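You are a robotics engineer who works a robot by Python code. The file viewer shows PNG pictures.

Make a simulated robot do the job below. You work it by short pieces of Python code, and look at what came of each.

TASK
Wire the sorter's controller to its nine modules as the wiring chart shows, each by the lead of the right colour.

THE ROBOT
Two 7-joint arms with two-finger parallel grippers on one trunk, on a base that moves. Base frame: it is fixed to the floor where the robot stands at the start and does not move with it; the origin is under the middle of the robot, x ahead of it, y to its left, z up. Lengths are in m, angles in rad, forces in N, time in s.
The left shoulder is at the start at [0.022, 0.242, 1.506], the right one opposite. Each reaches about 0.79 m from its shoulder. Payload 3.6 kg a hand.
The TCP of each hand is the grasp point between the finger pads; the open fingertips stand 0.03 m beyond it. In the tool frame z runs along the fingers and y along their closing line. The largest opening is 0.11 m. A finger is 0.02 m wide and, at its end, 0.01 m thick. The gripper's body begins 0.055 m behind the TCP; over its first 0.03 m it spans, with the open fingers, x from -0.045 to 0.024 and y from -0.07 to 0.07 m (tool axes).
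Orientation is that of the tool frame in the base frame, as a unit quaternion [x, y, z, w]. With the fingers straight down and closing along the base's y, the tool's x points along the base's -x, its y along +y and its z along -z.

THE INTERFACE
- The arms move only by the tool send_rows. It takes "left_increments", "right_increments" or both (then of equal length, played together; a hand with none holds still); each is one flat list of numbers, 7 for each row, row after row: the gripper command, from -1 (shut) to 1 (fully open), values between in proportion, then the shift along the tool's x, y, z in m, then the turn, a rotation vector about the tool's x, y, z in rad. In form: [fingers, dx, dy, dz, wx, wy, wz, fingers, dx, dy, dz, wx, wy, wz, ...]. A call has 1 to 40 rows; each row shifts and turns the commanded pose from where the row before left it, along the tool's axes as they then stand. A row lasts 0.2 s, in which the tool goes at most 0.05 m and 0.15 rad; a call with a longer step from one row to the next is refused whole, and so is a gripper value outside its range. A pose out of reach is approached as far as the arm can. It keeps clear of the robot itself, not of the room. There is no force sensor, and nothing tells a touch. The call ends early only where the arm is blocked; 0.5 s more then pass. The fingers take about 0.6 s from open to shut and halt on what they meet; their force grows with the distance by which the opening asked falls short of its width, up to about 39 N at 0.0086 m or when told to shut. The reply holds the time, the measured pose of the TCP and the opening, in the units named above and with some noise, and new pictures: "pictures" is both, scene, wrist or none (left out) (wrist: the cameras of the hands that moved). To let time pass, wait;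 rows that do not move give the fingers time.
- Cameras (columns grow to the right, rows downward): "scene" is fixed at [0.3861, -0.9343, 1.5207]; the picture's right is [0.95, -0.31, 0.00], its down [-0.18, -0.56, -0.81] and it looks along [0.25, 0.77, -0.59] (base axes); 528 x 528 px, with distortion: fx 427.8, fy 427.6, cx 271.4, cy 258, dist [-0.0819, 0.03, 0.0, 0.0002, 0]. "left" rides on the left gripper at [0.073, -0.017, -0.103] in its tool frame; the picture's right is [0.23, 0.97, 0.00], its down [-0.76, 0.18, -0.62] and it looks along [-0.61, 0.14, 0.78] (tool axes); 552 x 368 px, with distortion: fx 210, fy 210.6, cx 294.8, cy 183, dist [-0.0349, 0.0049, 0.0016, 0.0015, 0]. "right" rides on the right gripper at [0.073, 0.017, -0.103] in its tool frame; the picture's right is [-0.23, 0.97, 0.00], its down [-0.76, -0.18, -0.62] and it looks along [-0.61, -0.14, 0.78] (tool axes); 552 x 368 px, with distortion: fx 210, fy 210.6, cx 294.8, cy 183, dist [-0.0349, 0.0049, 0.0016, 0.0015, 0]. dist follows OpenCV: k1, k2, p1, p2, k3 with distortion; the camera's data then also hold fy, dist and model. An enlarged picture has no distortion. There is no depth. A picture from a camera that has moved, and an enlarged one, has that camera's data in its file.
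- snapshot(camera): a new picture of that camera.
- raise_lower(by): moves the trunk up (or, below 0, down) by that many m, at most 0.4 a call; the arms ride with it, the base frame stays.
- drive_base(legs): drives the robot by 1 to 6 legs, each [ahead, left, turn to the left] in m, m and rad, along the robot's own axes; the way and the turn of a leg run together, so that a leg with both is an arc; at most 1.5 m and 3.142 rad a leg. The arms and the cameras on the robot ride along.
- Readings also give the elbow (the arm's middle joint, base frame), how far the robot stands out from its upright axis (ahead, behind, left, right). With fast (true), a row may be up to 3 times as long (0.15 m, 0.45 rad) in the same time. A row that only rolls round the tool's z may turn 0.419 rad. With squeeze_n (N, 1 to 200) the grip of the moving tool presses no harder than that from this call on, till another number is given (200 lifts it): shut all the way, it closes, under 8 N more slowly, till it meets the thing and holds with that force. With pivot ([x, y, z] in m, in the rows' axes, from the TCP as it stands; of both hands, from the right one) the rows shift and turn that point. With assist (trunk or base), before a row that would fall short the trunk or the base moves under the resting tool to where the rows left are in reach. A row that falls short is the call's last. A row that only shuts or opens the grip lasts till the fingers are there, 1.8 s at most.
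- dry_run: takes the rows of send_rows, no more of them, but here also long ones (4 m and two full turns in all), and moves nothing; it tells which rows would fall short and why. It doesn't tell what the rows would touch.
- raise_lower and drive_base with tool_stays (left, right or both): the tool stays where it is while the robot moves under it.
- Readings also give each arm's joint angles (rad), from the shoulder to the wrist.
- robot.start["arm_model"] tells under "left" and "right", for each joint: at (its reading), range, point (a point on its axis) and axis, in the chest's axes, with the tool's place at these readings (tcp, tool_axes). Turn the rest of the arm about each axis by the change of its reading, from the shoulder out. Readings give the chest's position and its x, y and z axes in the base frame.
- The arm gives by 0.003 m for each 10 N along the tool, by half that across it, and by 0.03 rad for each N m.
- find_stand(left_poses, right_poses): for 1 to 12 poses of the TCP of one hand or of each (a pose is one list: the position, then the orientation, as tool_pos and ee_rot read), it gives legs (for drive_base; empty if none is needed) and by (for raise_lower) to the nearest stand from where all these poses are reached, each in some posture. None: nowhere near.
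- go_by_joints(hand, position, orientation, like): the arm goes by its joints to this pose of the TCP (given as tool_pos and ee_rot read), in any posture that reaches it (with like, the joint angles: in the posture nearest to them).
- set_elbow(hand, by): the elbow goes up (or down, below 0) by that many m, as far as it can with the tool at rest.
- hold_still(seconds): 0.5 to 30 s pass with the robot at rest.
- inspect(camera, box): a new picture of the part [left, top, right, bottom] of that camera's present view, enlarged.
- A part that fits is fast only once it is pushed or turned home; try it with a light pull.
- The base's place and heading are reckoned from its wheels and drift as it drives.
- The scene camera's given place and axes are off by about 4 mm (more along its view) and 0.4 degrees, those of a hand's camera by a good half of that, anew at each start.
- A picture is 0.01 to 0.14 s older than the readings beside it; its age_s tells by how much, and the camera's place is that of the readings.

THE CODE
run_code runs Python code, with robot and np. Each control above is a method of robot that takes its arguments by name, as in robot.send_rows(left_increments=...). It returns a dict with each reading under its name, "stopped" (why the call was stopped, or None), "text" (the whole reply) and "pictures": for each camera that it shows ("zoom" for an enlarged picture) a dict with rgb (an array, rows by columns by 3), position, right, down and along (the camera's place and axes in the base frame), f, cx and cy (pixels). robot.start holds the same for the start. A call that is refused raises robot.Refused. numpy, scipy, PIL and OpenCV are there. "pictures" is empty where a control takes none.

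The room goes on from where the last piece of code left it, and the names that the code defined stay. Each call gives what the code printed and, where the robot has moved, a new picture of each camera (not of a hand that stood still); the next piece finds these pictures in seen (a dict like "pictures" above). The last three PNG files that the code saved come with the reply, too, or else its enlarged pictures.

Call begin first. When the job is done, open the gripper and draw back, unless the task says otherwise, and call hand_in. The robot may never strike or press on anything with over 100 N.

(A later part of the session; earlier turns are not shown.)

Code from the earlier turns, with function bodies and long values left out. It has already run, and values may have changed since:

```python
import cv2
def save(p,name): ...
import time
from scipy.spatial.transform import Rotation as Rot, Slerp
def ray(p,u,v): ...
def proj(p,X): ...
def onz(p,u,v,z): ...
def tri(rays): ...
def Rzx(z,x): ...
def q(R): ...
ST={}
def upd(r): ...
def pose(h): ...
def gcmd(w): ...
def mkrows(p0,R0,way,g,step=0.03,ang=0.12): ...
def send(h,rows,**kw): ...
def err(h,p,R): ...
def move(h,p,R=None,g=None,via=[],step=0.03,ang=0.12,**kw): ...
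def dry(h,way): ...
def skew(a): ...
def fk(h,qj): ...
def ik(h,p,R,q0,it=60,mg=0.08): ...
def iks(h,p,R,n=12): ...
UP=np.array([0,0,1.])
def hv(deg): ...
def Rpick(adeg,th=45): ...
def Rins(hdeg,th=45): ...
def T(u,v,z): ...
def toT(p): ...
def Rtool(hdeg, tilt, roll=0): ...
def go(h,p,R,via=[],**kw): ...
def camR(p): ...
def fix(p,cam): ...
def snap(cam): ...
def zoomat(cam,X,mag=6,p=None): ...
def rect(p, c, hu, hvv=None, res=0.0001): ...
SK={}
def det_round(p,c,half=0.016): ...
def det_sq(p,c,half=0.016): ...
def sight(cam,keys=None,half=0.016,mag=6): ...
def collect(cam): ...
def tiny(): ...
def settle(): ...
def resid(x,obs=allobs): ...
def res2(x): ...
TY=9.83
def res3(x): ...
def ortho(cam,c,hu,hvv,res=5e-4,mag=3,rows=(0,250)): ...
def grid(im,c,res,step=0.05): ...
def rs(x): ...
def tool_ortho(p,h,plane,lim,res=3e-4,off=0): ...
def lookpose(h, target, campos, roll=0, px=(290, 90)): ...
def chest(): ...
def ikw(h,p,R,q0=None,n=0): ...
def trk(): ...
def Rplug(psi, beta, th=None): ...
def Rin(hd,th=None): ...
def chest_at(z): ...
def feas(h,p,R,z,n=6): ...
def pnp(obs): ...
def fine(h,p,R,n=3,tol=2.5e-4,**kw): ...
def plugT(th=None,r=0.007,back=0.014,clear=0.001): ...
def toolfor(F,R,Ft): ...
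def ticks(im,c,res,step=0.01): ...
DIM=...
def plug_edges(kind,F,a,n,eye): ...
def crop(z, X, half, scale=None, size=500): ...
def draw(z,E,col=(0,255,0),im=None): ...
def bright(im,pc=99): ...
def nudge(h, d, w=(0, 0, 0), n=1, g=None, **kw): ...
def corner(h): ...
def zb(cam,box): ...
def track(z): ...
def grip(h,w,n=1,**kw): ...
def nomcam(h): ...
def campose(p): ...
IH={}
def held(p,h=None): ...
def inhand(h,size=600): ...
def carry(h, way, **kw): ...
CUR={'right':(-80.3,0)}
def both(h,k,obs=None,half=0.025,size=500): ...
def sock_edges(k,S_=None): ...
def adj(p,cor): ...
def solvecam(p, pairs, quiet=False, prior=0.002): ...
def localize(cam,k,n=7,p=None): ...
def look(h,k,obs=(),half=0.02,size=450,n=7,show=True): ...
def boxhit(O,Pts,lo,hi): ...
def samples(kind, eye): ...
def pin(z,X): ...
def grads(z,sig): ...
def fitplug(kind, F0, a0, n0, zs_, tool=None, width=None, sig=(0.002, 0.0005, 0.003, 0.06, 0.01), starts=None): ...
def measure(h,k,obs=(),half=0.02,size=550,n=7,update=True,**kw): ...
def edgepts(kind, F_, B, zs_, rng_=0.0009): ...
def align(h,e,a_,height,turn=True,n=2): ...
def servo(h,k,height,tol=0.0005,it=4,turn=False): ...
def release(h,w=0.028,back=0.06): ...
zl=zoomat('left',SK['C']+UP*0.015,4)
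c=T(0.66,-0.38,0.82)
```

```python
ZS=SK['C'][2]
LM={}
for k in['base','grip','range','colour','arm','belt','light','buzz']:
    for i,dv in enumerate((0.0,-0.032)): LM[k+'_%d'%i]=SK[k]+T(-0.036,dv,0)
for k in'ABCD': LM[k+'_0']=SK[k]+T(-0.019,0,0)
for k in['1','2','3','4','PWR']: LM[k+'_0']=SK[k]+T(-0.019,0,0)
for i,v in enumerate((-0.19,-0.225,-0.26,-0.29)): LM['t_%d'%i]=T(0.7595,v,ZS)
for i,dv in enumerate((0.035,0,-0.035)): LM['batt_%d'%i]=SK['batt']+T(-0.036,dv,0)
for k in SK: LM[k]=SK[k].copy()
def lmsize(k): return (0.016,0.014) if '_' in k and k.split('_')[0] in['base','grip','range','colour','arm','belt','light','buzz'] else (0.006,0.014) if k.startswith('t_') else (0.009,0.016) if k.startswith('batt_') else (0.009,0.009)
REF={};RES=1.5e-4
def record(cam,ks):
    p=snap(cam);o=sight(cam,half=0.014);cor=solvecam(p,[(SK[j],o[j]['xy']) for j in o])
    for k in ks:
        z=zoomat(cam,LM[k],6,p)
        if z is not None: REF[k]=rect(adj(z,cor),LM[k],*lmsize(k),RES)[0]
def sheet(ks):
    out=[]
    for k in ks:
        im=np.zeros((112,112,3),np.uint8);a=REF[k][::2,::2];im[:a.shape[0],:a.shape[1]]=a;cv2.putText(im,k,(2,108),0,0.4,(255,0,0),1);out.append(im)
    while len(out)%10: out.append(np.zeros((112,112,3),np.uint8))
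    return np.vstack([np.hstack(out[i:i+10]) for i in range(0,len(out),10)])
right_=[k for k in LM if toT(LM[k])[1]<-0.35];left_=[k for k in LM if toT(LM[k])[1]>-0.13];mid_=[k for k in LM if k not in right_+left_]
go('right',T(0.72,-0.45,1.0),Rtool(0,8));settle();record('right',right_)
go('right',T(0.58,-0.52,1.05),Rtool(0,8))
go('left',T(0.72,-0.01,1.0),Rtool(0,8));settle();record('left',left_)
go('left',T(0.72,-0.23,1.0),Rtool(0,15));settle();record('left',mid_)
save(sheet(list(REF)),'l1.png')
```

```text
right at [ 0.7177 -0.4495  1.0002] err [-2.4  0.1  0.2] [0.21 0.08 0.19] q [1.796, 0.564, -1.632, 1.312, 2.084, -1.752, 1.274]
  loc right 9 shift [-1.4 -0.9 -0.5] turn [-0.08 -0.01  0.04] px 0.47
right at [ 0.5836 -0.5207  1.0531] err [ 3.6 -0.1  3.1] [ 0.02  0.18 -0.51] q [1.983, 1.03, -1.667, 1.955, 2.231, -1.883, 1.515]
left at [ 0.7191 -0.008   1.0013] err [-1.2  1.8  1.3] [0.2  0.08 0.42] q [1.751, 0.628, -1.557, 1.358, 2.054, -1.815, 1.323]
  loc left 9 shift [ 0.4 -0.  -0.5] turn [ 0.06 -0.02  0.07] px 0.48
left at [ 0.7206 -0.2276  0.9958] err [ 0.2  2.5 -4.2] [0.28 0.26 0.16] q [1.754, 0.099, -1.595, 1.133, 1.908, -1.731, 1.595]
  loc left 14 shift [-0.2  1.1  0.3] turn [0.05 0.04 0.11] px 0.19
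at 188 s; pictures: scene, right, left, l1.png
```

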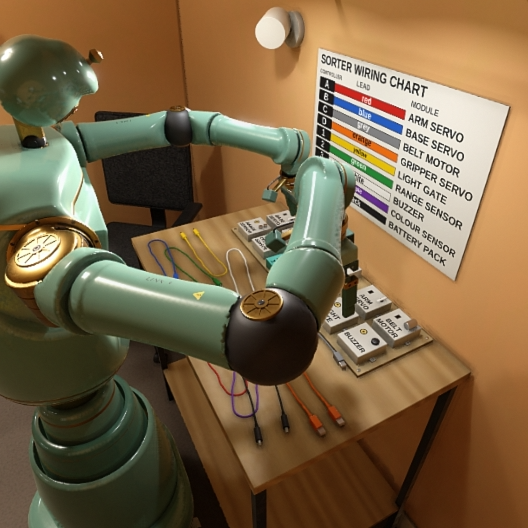

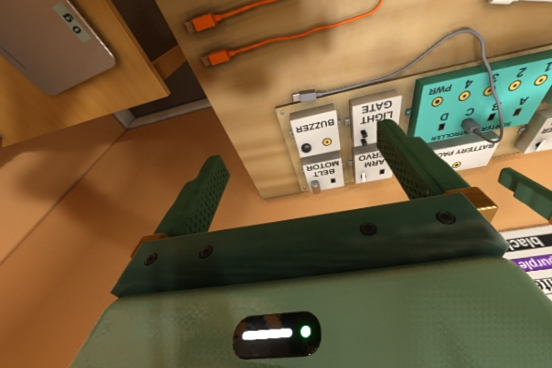

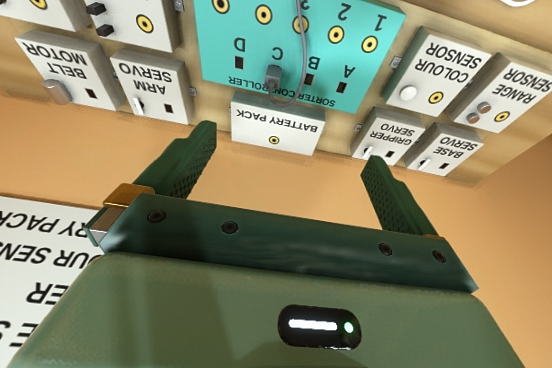

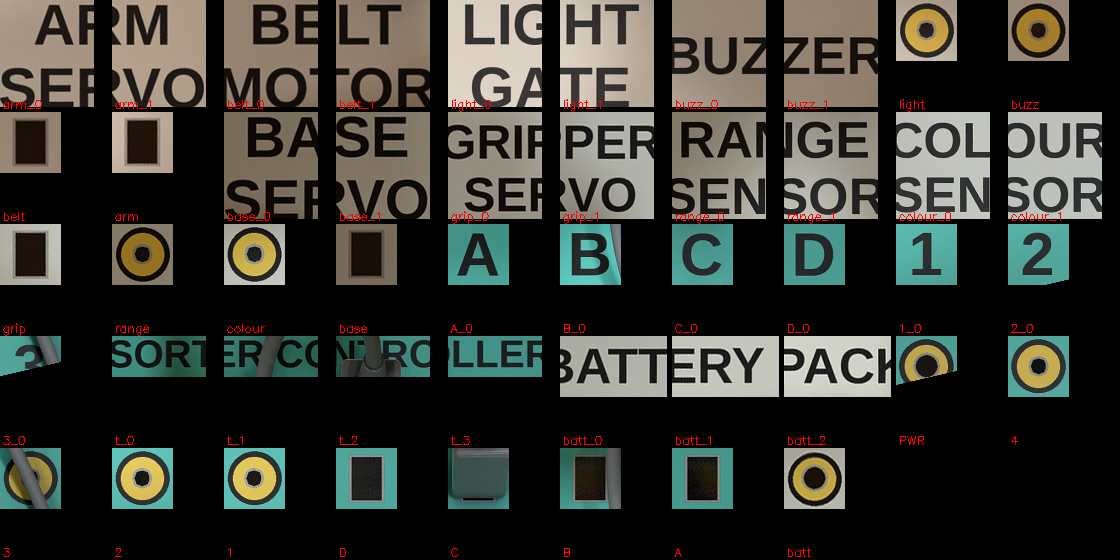

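```python
go('left',T(0.66,-0.25,1.0),Rtool(0,10));settle();record('left',['2_0','4_0','PWR_0','PWR'])
for k in['3_0','t_1','t_2']: REF.pop(k)
REF['3']=REF['2'];REF['B']=REF['A'];REF['C']=REF['A'];REF['B_0']=REF['B_0'].copy();REF['B_0'][:,-25:]=REF['B_0'][:,5:6]
PLUGGED={'C':'grey'}
def hp(im):
    g=np.log(cv2.cvtColor(im,cv2.COLOR_RGB2GRAY).astype(np.float32)+8);return cv2.GaussianBlur(g,(0,0),1.5)-cv2.GaussianBlur(g,(0,0),10)
REFH={k:hp(np.pad(v,((30,30),(30,30),(0,0)),mode='edge'))[30:-30,30:-30] for k,v in REF.items()}
def match(z,k,rad=0.006):
    hu,hw=lmsize(k);im,X=rect(z,LM[k],hu+rad,hw+rad,RES);t=REFH[k];r=cv2.matchTemplate(hp(im),t,cv2.TM_CCOEFF_NORMED)
    y,x=np.unravel_index(r.argmax(),r.shape)
    if r.max()<0.72 or not(0<y<r.shape[0]-1 and 0<x<r.shape[1]-1): return None
    dx=(r[y,x-1]-r[y,x+1])/(2*(r[y,x-1]-2*r[y,x]+r[y,x+1]));dy=(r[y-1,x]-r[y+1,x])/(2*(r[y-1,x]-2*r[y,x]+r[y+1,x]))
    return LM[k]-(x+dx-(r.shape[1]-1)/2)*RES*hv(TY+90)-(y+dy-(r.shape[0]-1)/2)*RES*hv(TY)
def localize(cam,k,n=7,p=None,rad=0.006,tiles=4,quiet=False):
    p=p or snap(cam);H,W=p['rgb'].shape[:2];mag=3.5 if cam!='scene' else 6;w,h=W/mag,H/mag;cand={}
    c0=SK[k] if isinstance(k,str) else k
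    for j in REFH:
        d=LM[j]-p['position']
        if j in PLUGGED or d@p['along']<0.04 or -d[2]/np.linalg.norm(d)<0.17: continue
        hu,hw=lmsize(j);uv=proj(p,np.array([LM[j]+T(a*hu,b*hw,0) for a in(1,-1) for b in(1,-1)]));lo,hi=uv.min(0),uv.max(0)
        if lo.min()<1 or hi[0]>W-1 or hi[1]>(H-1 if cam=='scene' else 245): continue
        cand[j]=(lo,hi,1/(0.05+np.linalg.norm(LM[j]-c0)))
    pairs=[];names=[]
    for it in range(tiles):
        if not cand: break
        best=None
        for j,(lo,hi,_) in cand.items():
            for l in(lo[0]-5,hi[0]+5-w,(lo[0]+hi[0]-w)/2):
                for t in(lo[1]-5,hi[1]+5-h,(lo[1]+hi[1]-h)/2):
                    l=np.clip(l,0,W-w);t=np.clip(t,0,H-h);ins=[i for i,(a,b,_) in cand.items() if a[0]>=l and a[1]>=t and b[0]<=l+w and b[1]<=t+h];s=sum(cand[i][2] for i in ins)
                    if best is None or s>best[0]: best=(s,l,t,ins)
        if not best[3]: break
        z=zb(cam,[int(best[1]),int(best[2]),int(best[1]+w),int(best[2]+h)])
        for j in best[3]:
            cand.pop(j);X=match(z,j,rad)
            if X is not None: Y=X-z['position'];pairs.append((LM[j],np.array([Y@z['right'],Y@z['down']])/(Y@z['along'])));names.append(j)
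    if len(pairs)<2: print('FEW LANDMARKS',cam,names)
    if not pairs: return np.zeros(3),np.eye(3)
    return solvecam(p,pairs,quiet=quiet,prior=max(0.002,rad/3))
t0=time.time();localize('left','C');print(time.time()-t0);localize('right','belt');localize('scene','belt')
o=sight('left');solvecam(snap('left'),[(SK[j],o[j]['xy']) for j in o])
save(sheet(['2_0','4_0','PWR_0','PWR']),'l1.png')
```

```text
left at [ 0.6603 -0.2519  0.9994] err [ 0.6 -1.8 -0.6] [ 0.18 -0.12  0.09] q [1.792, 0.108, -1.62, 1.323, 2.035, -1.796, 1.799]
  loc left 13 shift [-0.1  1.1 -0.1] turn [0.05 0.01 0.01] px 0.19
  loc left 36 shift [-0.4  1.2 -0.1] turn [ 0.07 -0.05  0.01] px 0.18
4.685906171798706
  loc right 31 shift [-0.  -1.2 -0.5] turn [-0.01 -0.1   0.02] px 0.24
  loc scene 16 shift [-0.4  0.6 -0. ] turn [-0.03 -0.04  0.01] px 0.15
  loc left 13 shift [-0.1  1.1 -0.1] turn [0.05 0.01 0.01] px 0.19
at 189 s; pictures: scene, left, l1.png
```

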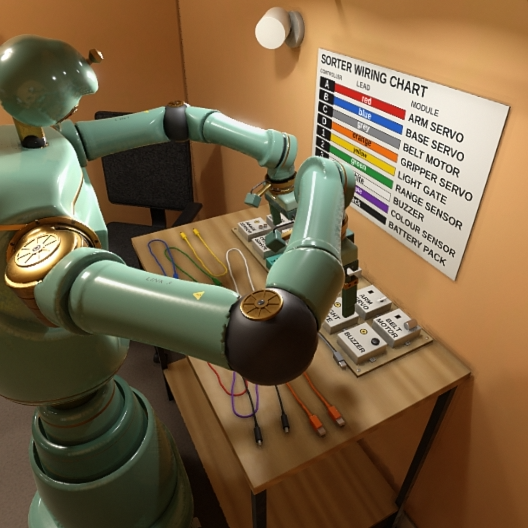

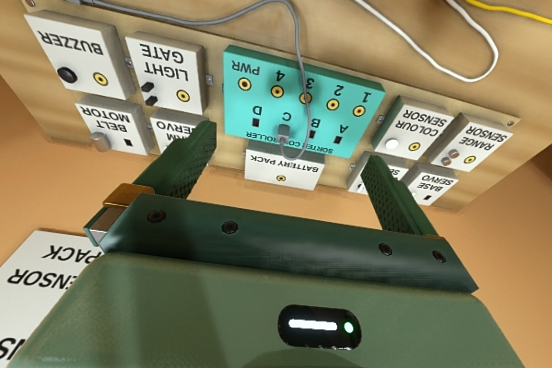

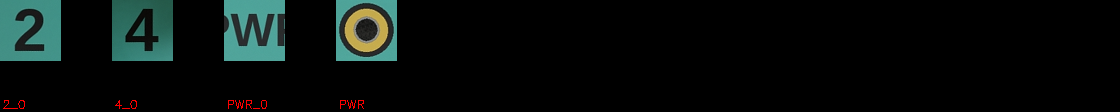

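```python
go('left',T(0.52,0.05,1.05),Rtool(0,10))
ZT=0.802
go('right',T(0.635,-0.52,0.92),Rtool(90,5),via=[(T(0.6,-0.52,1.0),Rtool(45,8))],g=gcmd(0.03));settle()
cor=localize('right','buzz');cs=localize('scene','buzz')
F=T(0.644,-0.525,ZT+.007);a=hv(TY-92)
zr=crop(adj(zoomat('right',F,6),cor),F,0.03);zs=crop(adj(zoomat('scene',F,6),cs),F,0.03)
F2,a2,n2,im=fitplug('sq',F,a,UP,[zr,zs],sig=(.005,.003,.001,.02,.05),starts=25)
print(toT(F2),toT(a2));save(im,'l1.png')
```

```text
left at [0.5208 0.0504 1.0557] err [0.7 0.6 5.7] [-0.04 -0.14 -0.04] q [1.997, 1.21, -1.62, 2.26, 2.241, -1.923, 1.686]
right at [ 0.6355 -0.5194  0.918 ] err [ 0.3  0.7 -2. ] [-0.12  0.04  0.16] q [1.487, 0.867, -1.449, 1.583, 2.026, -1.758, -0.344]
  loc right 9 shift [-0.7 -0.1  0.1] turn [0.07 0.04 0.03] px 0.38
  loc scene 36 shift [-0.7  0.4 -0.8] turn [-0.   -0.08  0.01] px 0.17
  fit 0.410 [-2.14 -2.51  0.06] [ 0.4 -5.5]
  fit 0.399 [-1.2  -2.63  0.24] [ 0.3 -5.7]
  fit 0.397 [-1.2  -2.6   0.06] [-0.1 -5.6]
[ 0.6416 -0.5228  0.8091] [-0.1313 -0.9913  0.0077]
at 196 s; pictures: scene, right, left, l1.png
```

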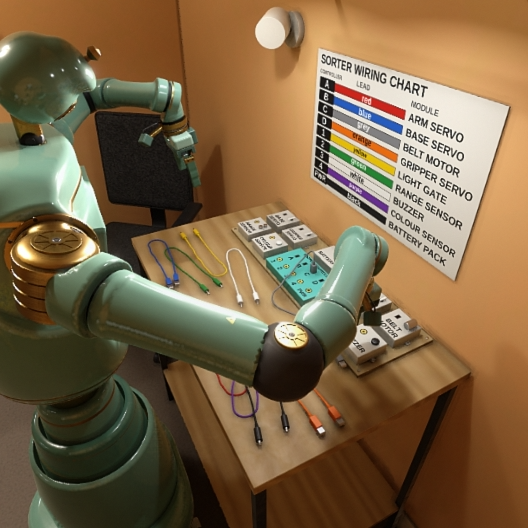

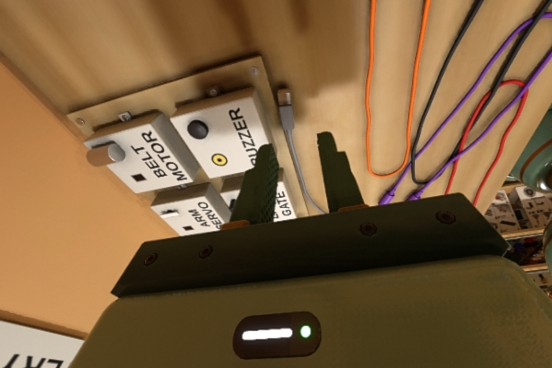

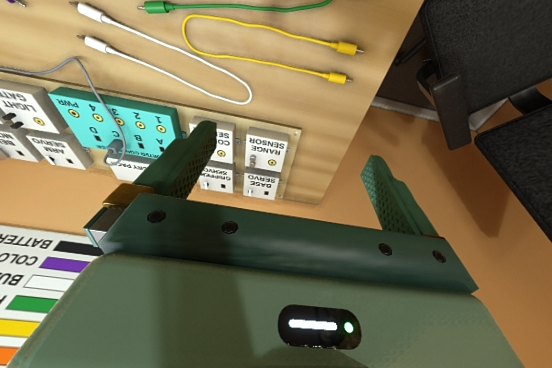

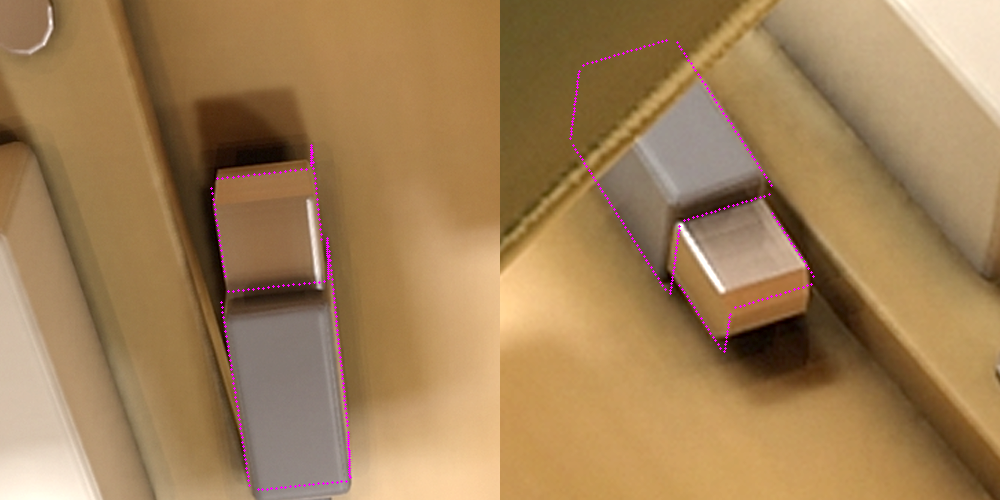

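```python
def fine(h,p,R,n=2,tol=0.0012,**kw):
    for i in range(n):
        e=err(h,p,R)
        if np.linalg.norm(e[0])<tol*1000 and np.linalg.norm(e[1])<0.5: break
        move(h,p,R,**kw);settle()
    e=err(h,p,R);return e[0].round(1),e[1].round(1)
lean=Rot.from_rotvec(hv(TY+90)*np.radians(-7)).as_matrix()
R_=lean@Rtool(82.5,0);print(toT(R_[:,2]))
tipp=T(0.6432,-0.507,0.811);p_=tipp-R_[:,2]*0.03
go('right',p_+UP*0.04,R_,g=gcmd(0.0195));settle();fine('right',p_+UP*0.04,R_)
go('right',p_+UP*0.01,R_,step=0.008);settle();print(fine('right',p_+UP*0.01,R_))
A=[bright(crop(zoomat(c_,tipp,5),tipp,0.035)['rgb']) for c_ in('right','scene')]
save(np.hstack(A),'l1.png')
```

```text
[ 0.1219  0.     -0.9925]
right at [ 0.6373 -0.5083  0.8797] err [-2.  -1.6 -1.1] [-0.09 -0.05  0.1 ] q [1.456, 0.857, -1.522, 1.67, 1.766, -1.609, -0.136]
right at [ 0.639  -0.5062  0.8509] err [-0.7  0.7  0.1] [-0.17 -0.3   0.17] q [1.395, 0.826, -1.525, 1.621, 1.689, -1.545, -0.168]
(array([-0.5,  0.9,  0.1]), array([-0.2, -0.3,  0.2]))
at 200 s; pictures: scene, right, l1.png
```

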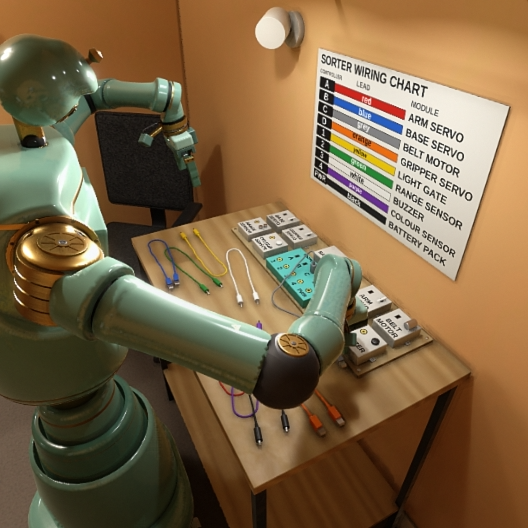

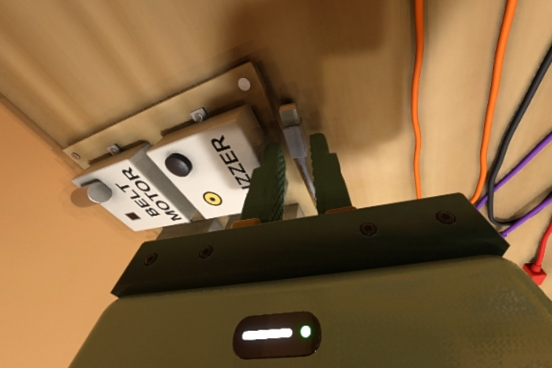

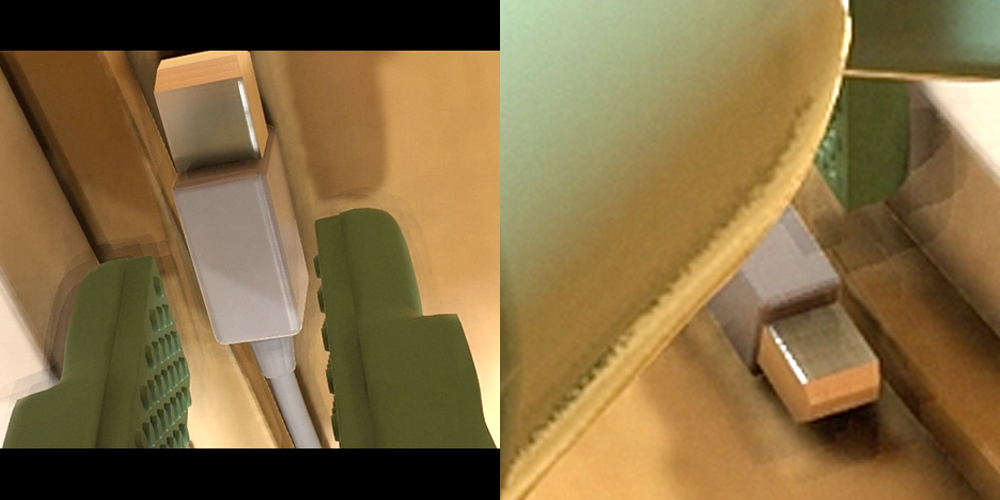

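```python
nudge('right',T(0.0005,0,-0.0105),n=3);settle();print(toT(pose('right')[0]+pose('right')[1][:,2]*.03))
print(grip('right',0.0,2))
nudge('right',T(-0.004,0,0.012),n=2);settle();print(ST['right_width'])
R2=Rtool(93,0);tip2=T(0.598,-0.512,0.811)
go('right',tip2+UP*0.042,R2,step=0.012);settle()
A=[bright(crop(zoomat('right',tip2+UP*.012,5),tip2+UP*.012,0.035)['rgb'])]
go('right',tip2+UP*0.03,R2,step=0.005);settle();print(ST['right_width'])
grip('right',0.028,2);nudge('right',UP*0.05,n=3);settle()
A+=[bright(crop(zoomat('right',tip2,5),tip2,0.035)['rgb'])];save(np.hstack(A),'l1.png')
```

```text
[ 0.6444 -0.5057  0.8098]
0.0118
0.0118
right at [ 0.5967 -0.5148  0.8526] err [-0.8 -3.  -0.4] [0.07 0.09 0.08] q [1.401, 0.892, -1.538, 1.71, 1.836, -1.651, -0.307]
right at [ 0.5978 -0.5106  0.8418] err [-0.4  1.4  0.8] [0.05 0.25 0.08] q [1.377, 0.871, -1.541, 1.688, 1.808, -1.628, -0.312]
0.0118
at 210 s; pictures: scene, right, l1.png
```

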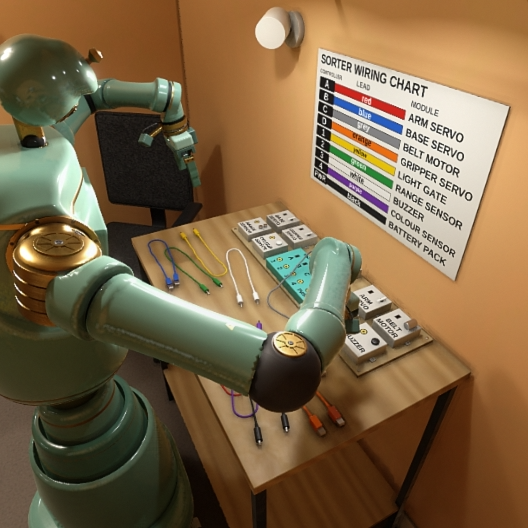

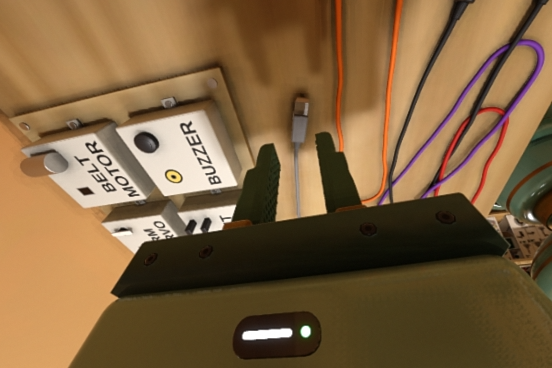

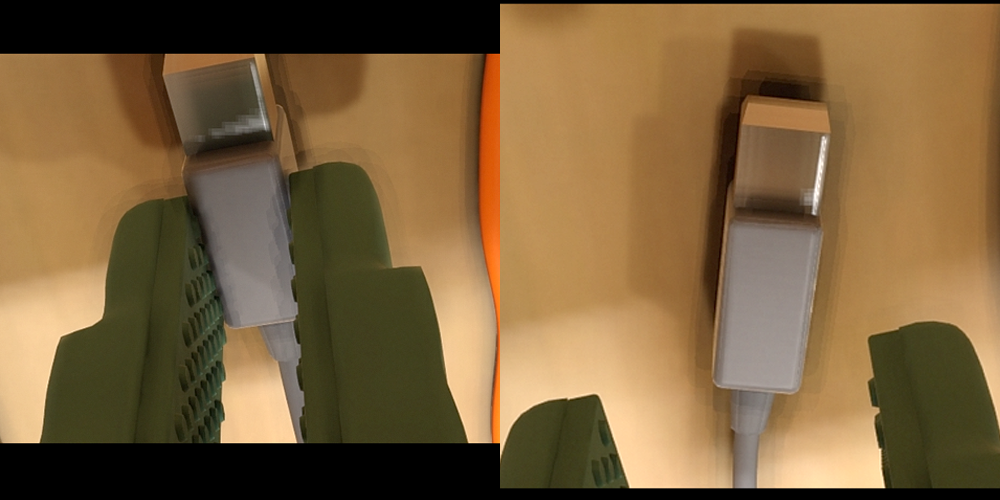

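```python
ZA=0.809
Ft,at,nt=plugT(back=0.0148,clear=0.0003)
def route(h,p,R,zmin=None,**kw):
    # try a few ways of turning the empty hand on its way; the first in reach is taken
    p0,R0=pose(h);zmin=zmin or max(p0[2],p[2],0.96)
    a=np.r_[p0[:2],max(p0[2],zmin)];b=np.r_[p[:2],max(p[2],zmin)]
    sw=cv2.Rodrigues(np.cross(R0[:,2],R[:,2])/max(1e-9,np.linalg.norm(np.cross(R0[:,2],R[:,2])))*np.arccos(np.clip(R0[:,2]@R[:,2],-1,1)))[0]
    rv=Rot.from_matrix(sw).as_rotvec();M=(sw@R0).T@R;tw=np.arctan2(M[1,0],M[0,0])
    for t_ in(tw,tw-2*np.pi*np.sign(tw)):
        n=int(max(abs(t_),np.linalg.norm(rv))/0.5)+1
        W=[(a,R0)]+[(a+(b-a)*i/n,Rot.from_rotvec(rv*i/n).as_matrix()@R0@Rot.from_rotvec([0,0,t_*i/n]).as_matrix()) for i in range(1,n+1)]
        t=dry(h,W+[(p,R)])
        if 'every row' in t: r=go(h,p,R,via=W,**kw);settle();return r
        print('  no:',t[:230])
    print('NOT MOVED');return None
PL={}
def hover(h,kind,u,v,psi,hgt=0.045,w=0.032,th=None,**kw):
    F=T(u,v,ZA);R=Rplug(psi,0,th);p=toolfor(F,R,plugT(th,back=0.0148,clear=0.0003)[0])+UP*hgt
    PL[h]=(kind,F,psi)
    if route(h,p,R,g=gcmd(w),**kw): findplug(h);return True
def findplug(h,sig=(.004,.003,.0002,.01,.07),starts=30,loc=True):
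    kind,F,psi=PL[h];p=snap(h);a=hv(TY+psi);c0=F-a*0.007
    z=crop(zoomat(h,c0,5,p),c0,0.032,size=560)
    F2,a2,n2,im=fitplug(kind,F,a,UP,[z],campose(p),ST[h+'_width'],sig=sig,starts=starts)
    psi2=np.degrees(np.arctan2(a2[1],a2[0]))-TY;psi2=psi+(psi2-psi+180)%360-180
    PL[h]=(kind,np.r_[F2[:2],ZA],psi2);print('plug',toT(F2),round(psi2,1));save(im,'plug.png')
def pick(h,w=0.026,lift=0.03,dz=0.0):
    kind,F,psi=PL[h];R=Rplug(psi,0);p=toolfor(F,R,Ft)+UP*dz
    if not go(h,p+UP*0.018,R,g=gcmd(w),step=0.015): return
    settle();fine(h,p+UP*0.018,R,n=1)
    pc=snap(h);z1=(pose(h)[0][2]+campose(pc)[0][2])/2
    move(h,p,R,step=0.005);settle()
    pc=snap(h);cor=localize(h,F,p=pc);p0,R0=campose(pc);cz=(p0+cor[0]+R0@[-.01,0,.03])[2]
    if not np.any(cor[0]): cz=(cz+corner(h)[2])/2
    print('corner z',round(cz,4),'read',corner(h)[2].round(4))
    if abs(cz-(ZT+dz))>0.0013:
        nudge(h,UP*(ZT+dz-cz));settle();pc=snap(h);cor=localize(h,F,p=pc);p0,R0=campose(pc);cz=(p0+cor[0]+R0@[-.01,0,.03])[2];print('corner z',round(cz,4))
    grip(h,0.017);wd=grip(h,0.0,2)
    nudge(h,UP*lift,n=4);settle();CUR[h]=(psi,0);print('width',wd,ST[h+'_width'])
    IH[h]=(kind,np.array([-.01,0,.03])+at*0.0148+nt*(ZA-cz),at,nt);refit(h)
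def refit(h,sig=(.0015,.0005,.0003,.01,.01),starts=10):
    p=snap(h);kind,F_,a_,n_=held(p);c=crop(zoomat(h,F_,6,p),F_,0.02,size=550);p0,R0=campose(p)
    F_,a_,n_,im=fitplug(kind,F_,a_,n_,[c],(p0,R0),ST[h+'_width'],sig=sig,starts=starts);save(im,'held.png')
    IH[h]=(kind,R0.T@(F_-p0),R0.T@a_,R0.T@n_);cr=IH[h][1]-[-.01,0,.03];print('in hand a,y,n',(np.array([cr@at,cr[1],cr@nt])*1000).round(1))
hover('right','sq',0.594,-0.526,-100)
```

```text
right at [ 0.6    -0.4899  0.8707] err [-0.4  2.9 -2. ] [-0.45 -0.07  0.03] q [1.698, 0.227, -2.215, 1.344, 2.311, -2.367, 0.614]
  fit 0.470 [-7.88 -1.11  0.04] [ 0.5 -5.1]
  fit 0.467 [-7.95 -1.13  0.13] [ 0.2 -5.1]
  fit 0.466 [-7.93 -1.11  0.03] [-0.  -5.1]
plug [ 0.5943 -0.518   0.809 ] -105.1
at 214 s; pictures: scene, right, plug.png
```

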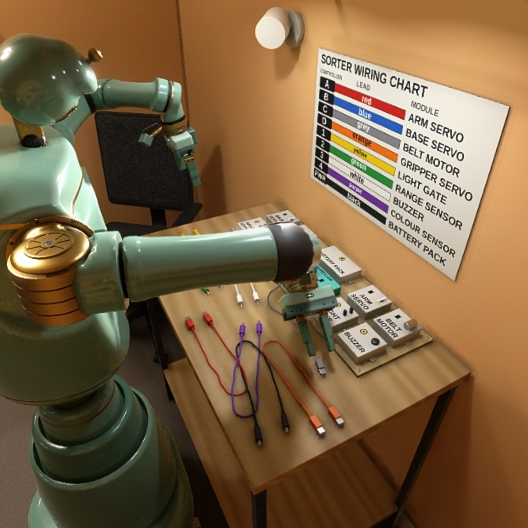

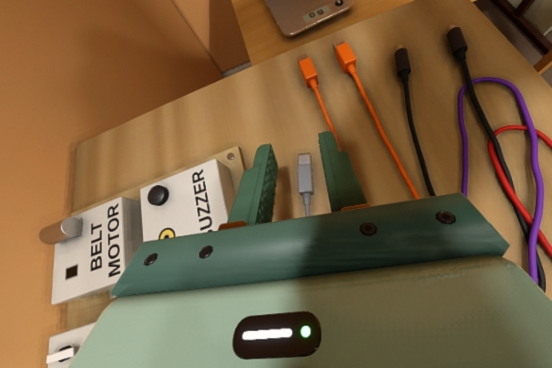

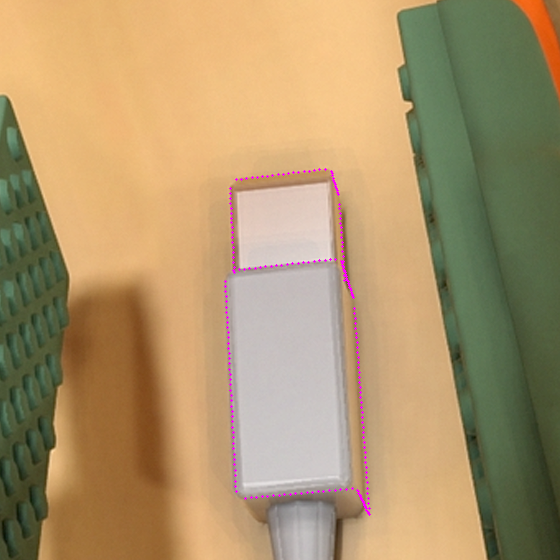

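```python
def boxpts(lo,hi,sp=0.008):
    g=[np.linspace(l,h_,max(2,int((h_-l)/sp)+1)) for l,h_ in zip(lo,hi)];return np.array(np.meshgrid(*g)).reshape(3,-1).T
def handpts(h,w):
    s=1 if h=='left' else -1;t=np.linspace(0,2*np.pi,24)
    d=dict(body=boxpts([-.025,-.056,-.102],[.025,.056,-.054]),box=boxpts([-.045,-.017,-.092],[-.024,.017,-.054]),cam=boxpts([.068,-.019*s-.016,-.13],[.102,-.019*s+.016,-.096]),
      wrist=np.vstack([np.c_[r*np.cos(t),r*np.sin(t),np.full(24,z)] for z,r in[(-.11,.034),(-.13,.035),(-.16,.04),(-.19,.048),(-.21,.048),(-.235,.03)]]),
      fing=np.vstack([boxpts([-.01,w/2,-.054],[.01,w/2+.016,.005],.004)*[1,i,1] for i in(1,-1)]+[boxpts([-.009,w/2,.005],[.009,w/2+.011,.029],.004)*[1,i,1] for i in(1,-1)]))
    return d
def obstacles():
    s={k:toT(SK[k]) for k in SK};B={'table':([.36,-.668,.5],[.88,.185,ZT]),'wall':([.885,-2,0],[2,2,2]),'plate':([.651,-.567,.5],[.868,.087,.808]),'ctrl':([.657,-.338,.5],[.769,-.143,ZS]),'battm':([.79,-.305,.5],[.86,-.177,ZS])}
    for k in['base','grip','range','colour','arm','belt','light','buzz']:
        B[k+'m']=([s[k][0]-.056,s[k][1]-.054,.5],[s[k][0]+.022,s[k][1]+.022,ZS]);B[k+'knob']=([s[k][0]-.014,s[k][1]-.05,.5],[s[k][0]+.014,s[k][1]-.026,ZS+(.021 if k=='belt' else .016)])
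    for k in PLUGGED: B['plug'+k]=([s[k][0]-.007,s[k][1]-.007,.5],[s[k][0]+.007,s[k][1]+.007,ZS+.027]);B['relief'+k]=([s[k][0]-.004,s[k][1]-.004,.5],[s[k][0]+.004,s[k][1]+.004,ZS+.04])
    return B
def clear(h,p,R,w=0.026,lim=0.012):
    out=[]
    for nm,Pt in handpts(h,w).items():
        X=toT(p+Pt@R.T)
        for k,(lo,hi) in obstacles().items():
            d=np.maximum(np.array(lo)-X,X-np.array(hi));dist=np.where((d<0).all(1),d.max(1),np.linalg.norm(np.maximum(d,0),axis=1)).min()
            if dist<lim: out.append((nm,k,round(dist*1000,1)))
    return sorted(out,key=lambda x:x[2])
def reaim(h,psi2):
    kind,F,psi=PL[h];PL[h]=(kind,F-0.015*hv(TY+psi)+0.015*hv(TY+psi2),psi2)
def pickclear(h):
    kind,F,psi=PL[h];R=Rplug(psi,0);return clear(h,toolfor(F,R,Ft),R)
print(pickclear('right'));reaim('right',-95);print(pickclear('right'))
for hd in(90,-90): print(hd,clear('right',toolfor(SK['belt'],Rin(hd),Ft),Rin(hd),0.014))
pick('right',w=0.028)
```

```text
[('body', 'lightm', np.float64(0.7)), ('fing', 'table', np.float64(1.7))]
[('fing', 'table', np.float64(1.7)), ('body', 'lightm', np.float64(4.0))]
90 [('fing', 'beltknob', np.float64(3.4)), ('fing', 'beltm', np.float64(4.7)), ('body', 'wall', np.float64(8.3))]
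-90 [('fing', 'beltm', np.float64(4.7)), ('body', 'wall', np.float64(8.3))]
right at [ 0.5995 -0.4858  0.8483] err [-0.2 -0.8  2.6] [ 0.14 -0.28 -0.29] q [1.634, 0.229, -2.189, 1.354, 2.176, -2.332, 0.572]
  loc right 4 shift [-0.   0.9 -1.8] turn [ 0.03  0.15 -0.06] px 0.27
corner z 0.8036 read 0.8035
  loc right 4 shift [ 1.1 -0.7 -0.5] turn [-0.04  0.17 -0.03] px 0.24
corner z 0.8014
width 0.0117 0.0117
  fit 0.566 [ 0.22 -0.16 -0.06] [0.  1.4]
  fit 0.566 [ 0.25 -0.15 -0.11] [0.  1.4]
  fit 0.566 [ 0.23 -0.15 -0.08] [-0.   1.4]
in hand a,y,n [15.   0.2  7.5]
at 223 s; pictures: scene, right, held.png
```

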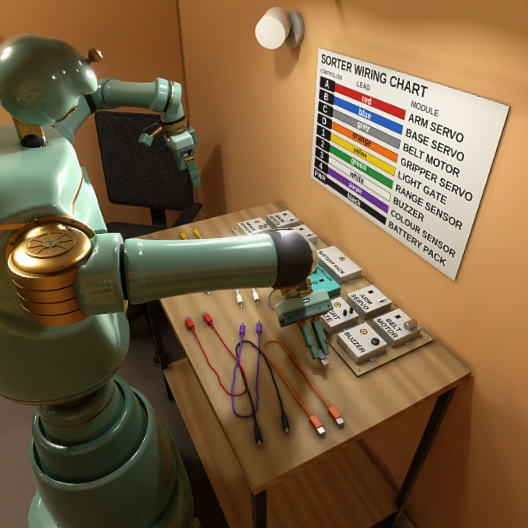

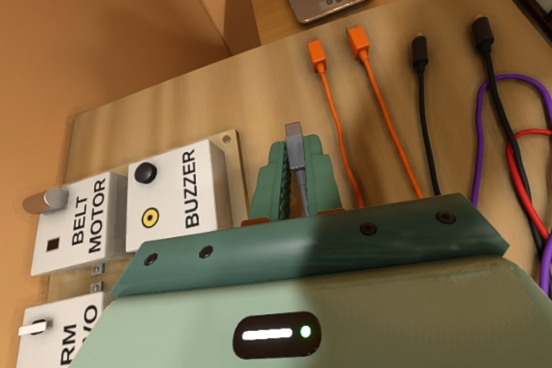

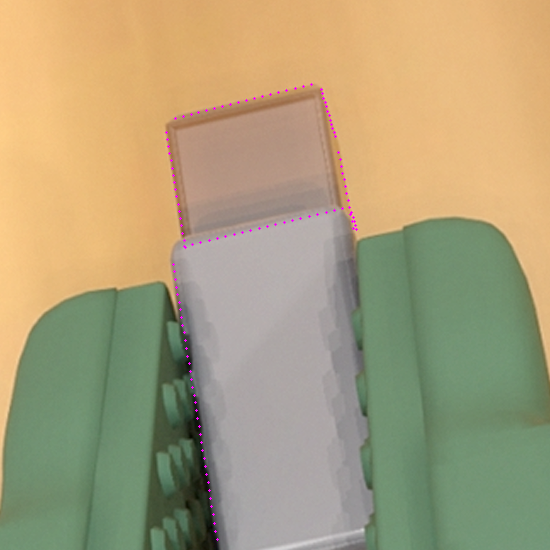

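```python
carry('right',[(T(0.61,-0.52,0.92),-92,20),(T(0.66,-0.51,0.99),-90,90)],step=0.02,ang=0.1)
go('left',T(0.60,-0.02,1.02),Rtool(0,20))
r=upd(robot.raise_lower(by=1.01-chest()[0][2],tool_stays='both'));print(r['stopped']);trk()
print(carry('right',[(T(0.80,-0.51,0.99),-90,90),(SK['belt']+UP*0.045+T(-0.004,0,0),-90,90),(SK['belt']-UP*0.006,-90,90)],test=True))
carry('right',[(T(0.80,-0.51,0.99),-90,90),(SK['belt']+UP*0.045+T(-0.004,0,0),-90,90)],step=0.015)
print(ST['right_elbow'])
```

```text
right at [ 0.6612 -0.5298  1.024 ] err [ 1.3 -1.7  0.1] [ 0.11 -0.17 -0.36] q [1.55, 0.939, -1.265, 1.342, 2.548, -1.773, -0.644]
left at [ 0.5983 -0.0211  1.0161] err [-1.5 -1.3 -3.9] [-0.1   0.22  0.53] q [1.834, 0.92, -1.623, 2.107, 1.854, -1.742, 1.768]
None
[1.039 0.113 0.317] [-0.151, 0.612] [0.615, 0.324, 0.54, 0.564]
right hand would fall short: row 2 (row 2: the arm is stretched; short by 0.003 m and 0.0 rad; another posture of the arm reaches the last pose; with assist the robot looks for a place from which the rows are in reach)
NOT MOVED right hand would fall short: row 2 (row 2: the arm is stretched; short by 0.003 m and 0.0 rad; another posture of the arm reaches the last pose; with assist the robot looks for a place from which the rows are in reach)
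[0.5334, -0.6509, 1.0635]
at 232 s; pictures: scene, right, left
```

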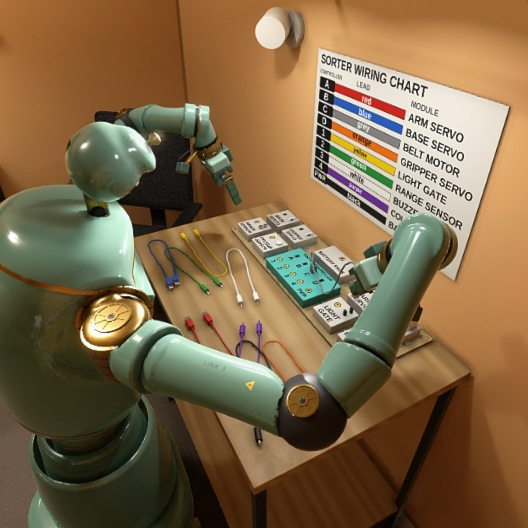

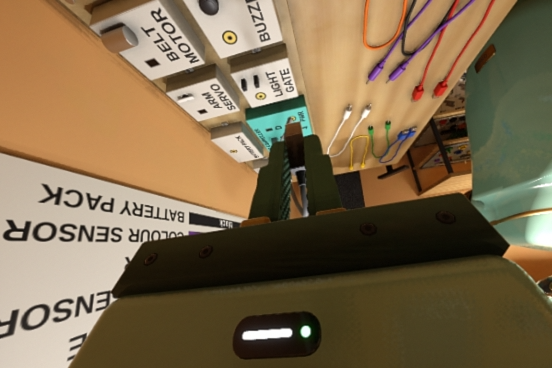

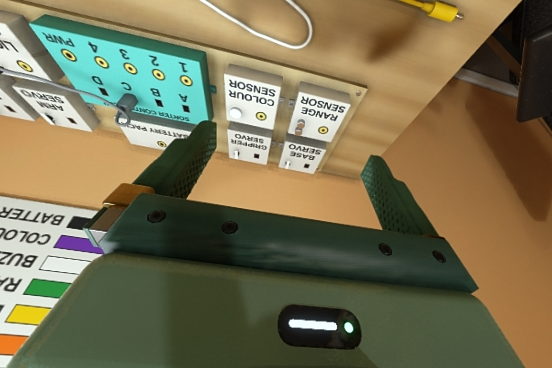

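```python
r=upd(robot.raise_lower(by=-0.03,tool_stays='both'));print(r['stopped']);trk()
W=[(T(0.77,-0.51,0.96),-90,90),(SK['belt']+UP*0.045+T(-0.004,0,0),-90,90)]
print(carry('right',W+[(SK['belt']-UP*0.006,-90,90)],test=True))
carry('right',W,step=0.015)
p_,R_=lookpose('left',SK['belt']+UP*0.015,T(0.56,-0.27,0.95),roll=180,px=(300,60))
print(toT(p_),toT(R_[:,2]),ikw('left',p_,R_),clear('left',p_,R_,0.11,0.04))
e,a_,n_=look('right','belt',['scene'],half=0.03)
```

```text
None
[1.022 0.12  0.337] [-0.135, 0.628] [0.614, 0.324, 0.54, 0.564]
every row is in reach
right at [ 0.817  -0.5064  0.9143] err [-0.1  1.6 -2.1] [ 0.09  0.09 -0.11] q [1.876, 0.461, -1.087, 0.55, 2.519, -2.152, -0.679]
[ 0.6626 -0.3413  0.9748] [ 0.6647 -0.6284 -0.404 ] (array([ 1.7878,  0.2693, -1.3368,  2.0243,  0.9589, -1.383 ,  1.508 ]), True) []
  loc right 18 shift [-1.3 -0.4  0. ] turn [ 0.2   0.04 -0.  ] px 0.49
tip - socket [-3.97  2.17 30.38] axis [ 0.024  0.004 -1.   ] n [-0.005 -1.    -0.004]
  loc scene 35 shift [-0.7  0.4 -0.7] turn [-0.01 -0.09  0.01] px 0.15
at 238 s; pictures: scene, right, both.png
```

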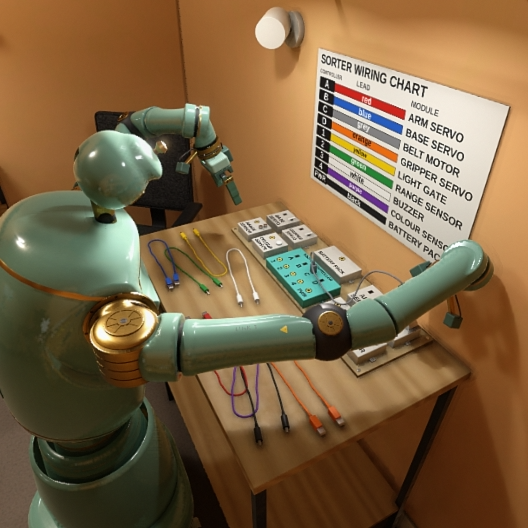

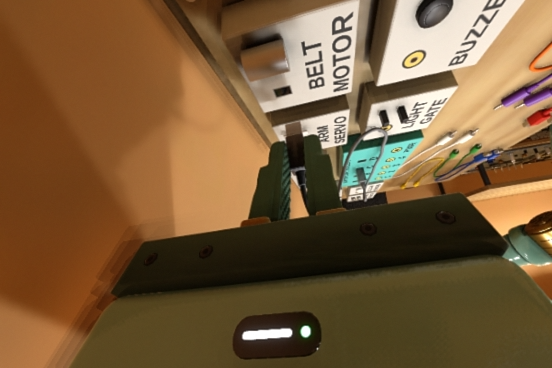

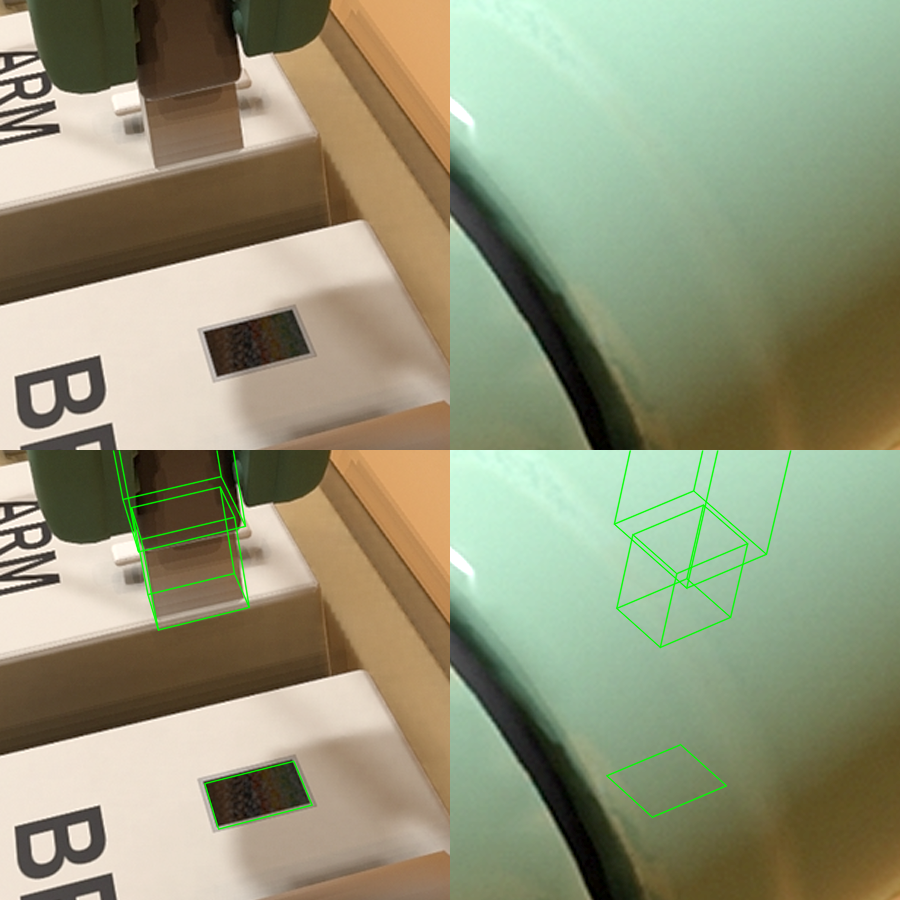

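```python
IH['right']=('sq',IH['right'][1]*[1,0,1],at,nt)
go('left',p_,R_,via=[(T(0.62,-0.18,1.0),Rtool(-30,40))],g=1);settle()
e,a_,n_=look('right','belt',show=False);align('right',e,a_,0.005,n=4)
e,a_,n_=measure('right','belt',['left'],sig=(.0015,.0005,.0015,.03,.004),starts=6)
```

```text
left at [ 0.6609 -0.3407  0.973 ] err [-1.7  0.3 -1.8] [-0.13  0.13 -0.27] q [1.765, 0.265, -1.307, 2.03, 0.967, -1.405, 1.489]
  loc right 18 shift [-1.3 -0.4  0.1] turn [ 0.19  0.04 -0.01] px 0.48
tip - socket [-3.8   2.16 30.13] axis [-0.002  0.005 -1.   ] n [-0.005 -1.    -0.005]
  loc right 16 shift [-1.7 -1.4  0.9] turn [ 0.16 -0.08 -0.07] px 0.26
  loc left 10 shift [-0.1  0.1  0. ] turn [-0.15  0.03 -0.01] px 0.45
  fit 0.521 [ 0.18 -0.17 -0.12] [ 1.9 -0.1]
  fit 0.521 [ 0.19 -0.19 -0.1 ] [2.  0.1]
  fit 0.521 [ 0.19 -0.19 -0.12] [ 1.9 -0.1]
tip - socket [-0.39 -2.43  4.69] axis [ 0.002 -0.037 -0.999] | in hand a,n from corner 15.2 7.4 pitch 1.9
at 243 s; pictures: scene, right, left, both.png
```

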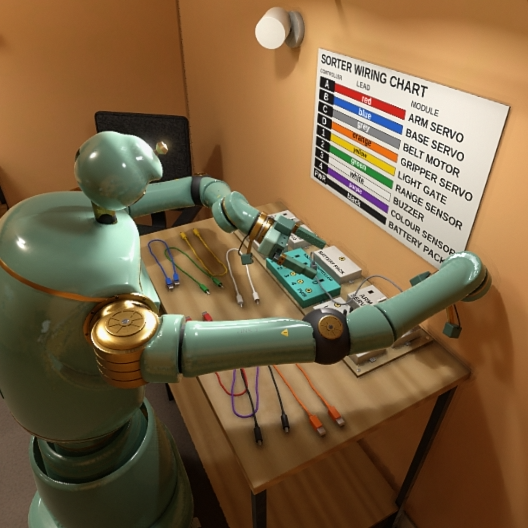

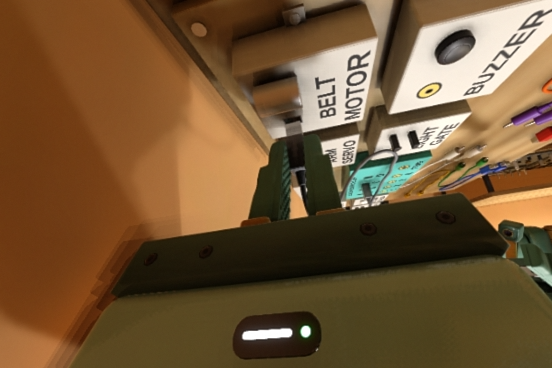

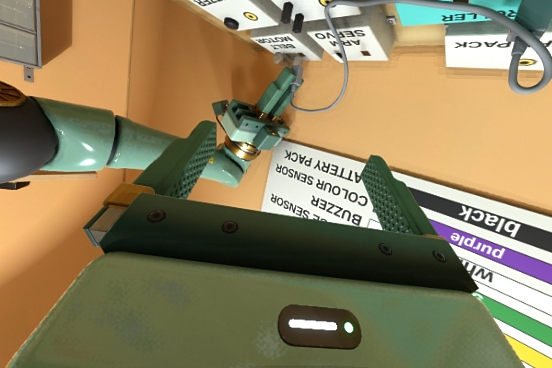

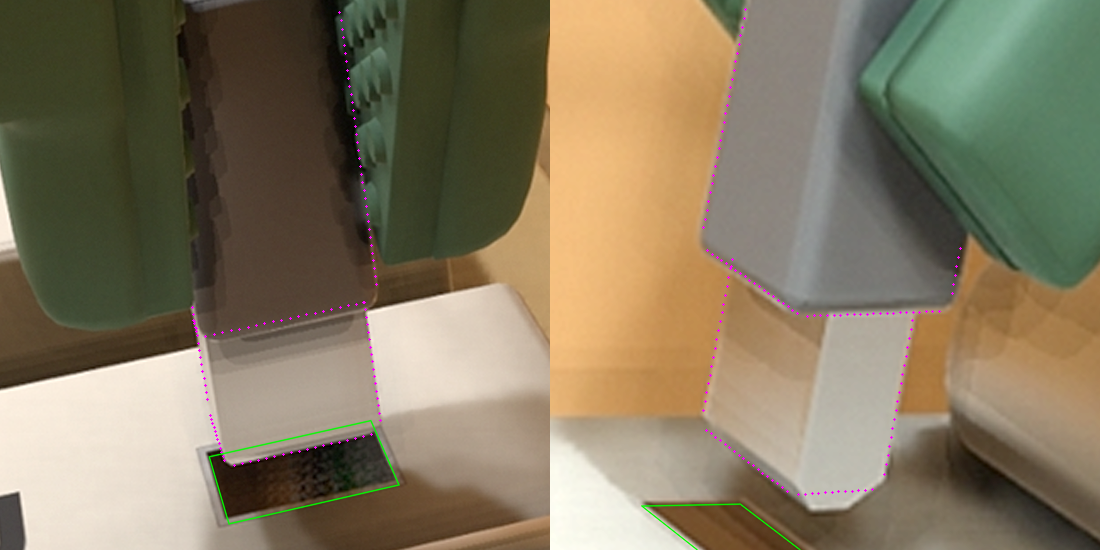

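```python
def where(h,k,tiles=3):
    p=snap(h);cor=localize(h,k,p=p,tiles=tiles,quiet=True);kind,F_,a_,n_=held(p)
    F_=p['position']+cor[0]+cor[1]@(F_-p['position']);a_=cor[1]@a_
    return F_+a_*DIM[kind]['l']-SK[k],a_,cor[1]@n_
def servo(h,k,height,tol=0.0005,it=6,turn=True):
    for i in range(it):
        e,a_,n_=where(h,k);print('  servo',(toT(e)*1000).round(2),toT(a_).round(3))
        if np.linalg.norm(e[:2])<tol*(1+0.15*i) and abs(e[2]-height)<0.0015: return e
        if i<it-1: align(h,e,a_,height,turn=turn and i==0,n=max(2,int(abs(e[2]-height)/0.006)))
    return e
def insert(h,k,maxlag=0.0095,tol=0.0005):
    l=DIM[IH[h][0]]['l'];e=servo(h,k,0.0022,tol)
    if np.linalg.norm(e[:2])>0.0012: print('not centred');return False
    cmd=e[2];still=0;log=[]
    for i in range(14):
        d=0.0045 if i==0 else float(np.clip(l+e[2]+0.001,0.002,0.004));d=min(d,maxlag-(e[2]-cmd)+0.0015)
        if d<0.001: break
        nudge(h,-UP*d,n=2);settle();cmd-=d;e0=e;e,a_,n_=where(h,k);log.append((round(cmd*1000,1),(toT(e)*1000).round(1).tolist()))
        if e[2]>-0.0022 and e[2]-cmd>0.0045: print('blocked at the rim',log);nudge(h,UP*(0.003-cmd),n=3);settle();return False
        if e[2]<-l+0.0012 and e0[2]-e[2]<0.0004 and e[2]-cmd>0.006: break
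    print(log);lag=e[2]-cmd;deep=e[2]
    nudge(h,UP*(lag+0.002),n=4);settle();e,a_,n_=where(h,k);print('lag',round(lag*1000,1),'deepest',round(deep*1000,2),'under a light pull',(toT(e)*1000).round(2))
    nudge(h,-UP*0.003,n=2);settle()
    return deep<-l+0.0012 and e[2]<deep+0.0005
ok=insert('right','belt');print(ok)
e,a_,n_=look('right','belt',['left'])
```

```text
servo [-0.39 -2.43  4.69] [ 0.002 -0.037 -0.999]
  servo [-0.07  0.69  4.56] [ 0.004 -0.006 -1.   ]
  servo [1.66 0.94 3.73] [ 0.016 -0.008 -1.   ]
  servo [-1.92  0.25  0.07] [-0.005  0.001 -1.   ]
  servo [-0.71 -1.1   0.81] [-0.001 -0.001 -1.   ]
  servo [ 0.04 -0.84  0.79] [ 0.004 -0.    -1.   ]
blocked at the rim [(np.float64(-3.7), [1.4, -0.5, 0.2]), (np.float64(-7.7), [2.1, -0.4, -0.1])]
False
  loc right 16 shift [-1.4 -1.3 -0.3] turn [ 0.15 -0.04 -0.04] px 0.19
tip - socket [-0.03 -0.85  0.87] axis [ 0.004  0.    -1.   ] n [-0.009 -1.    -0.   ]
  loc left 9 shift [-0.5  1.  -1.1] turn [-0.17 -0.02 -0.02] px 0.46
at 253 s; pictures: scene, right, both.png
```

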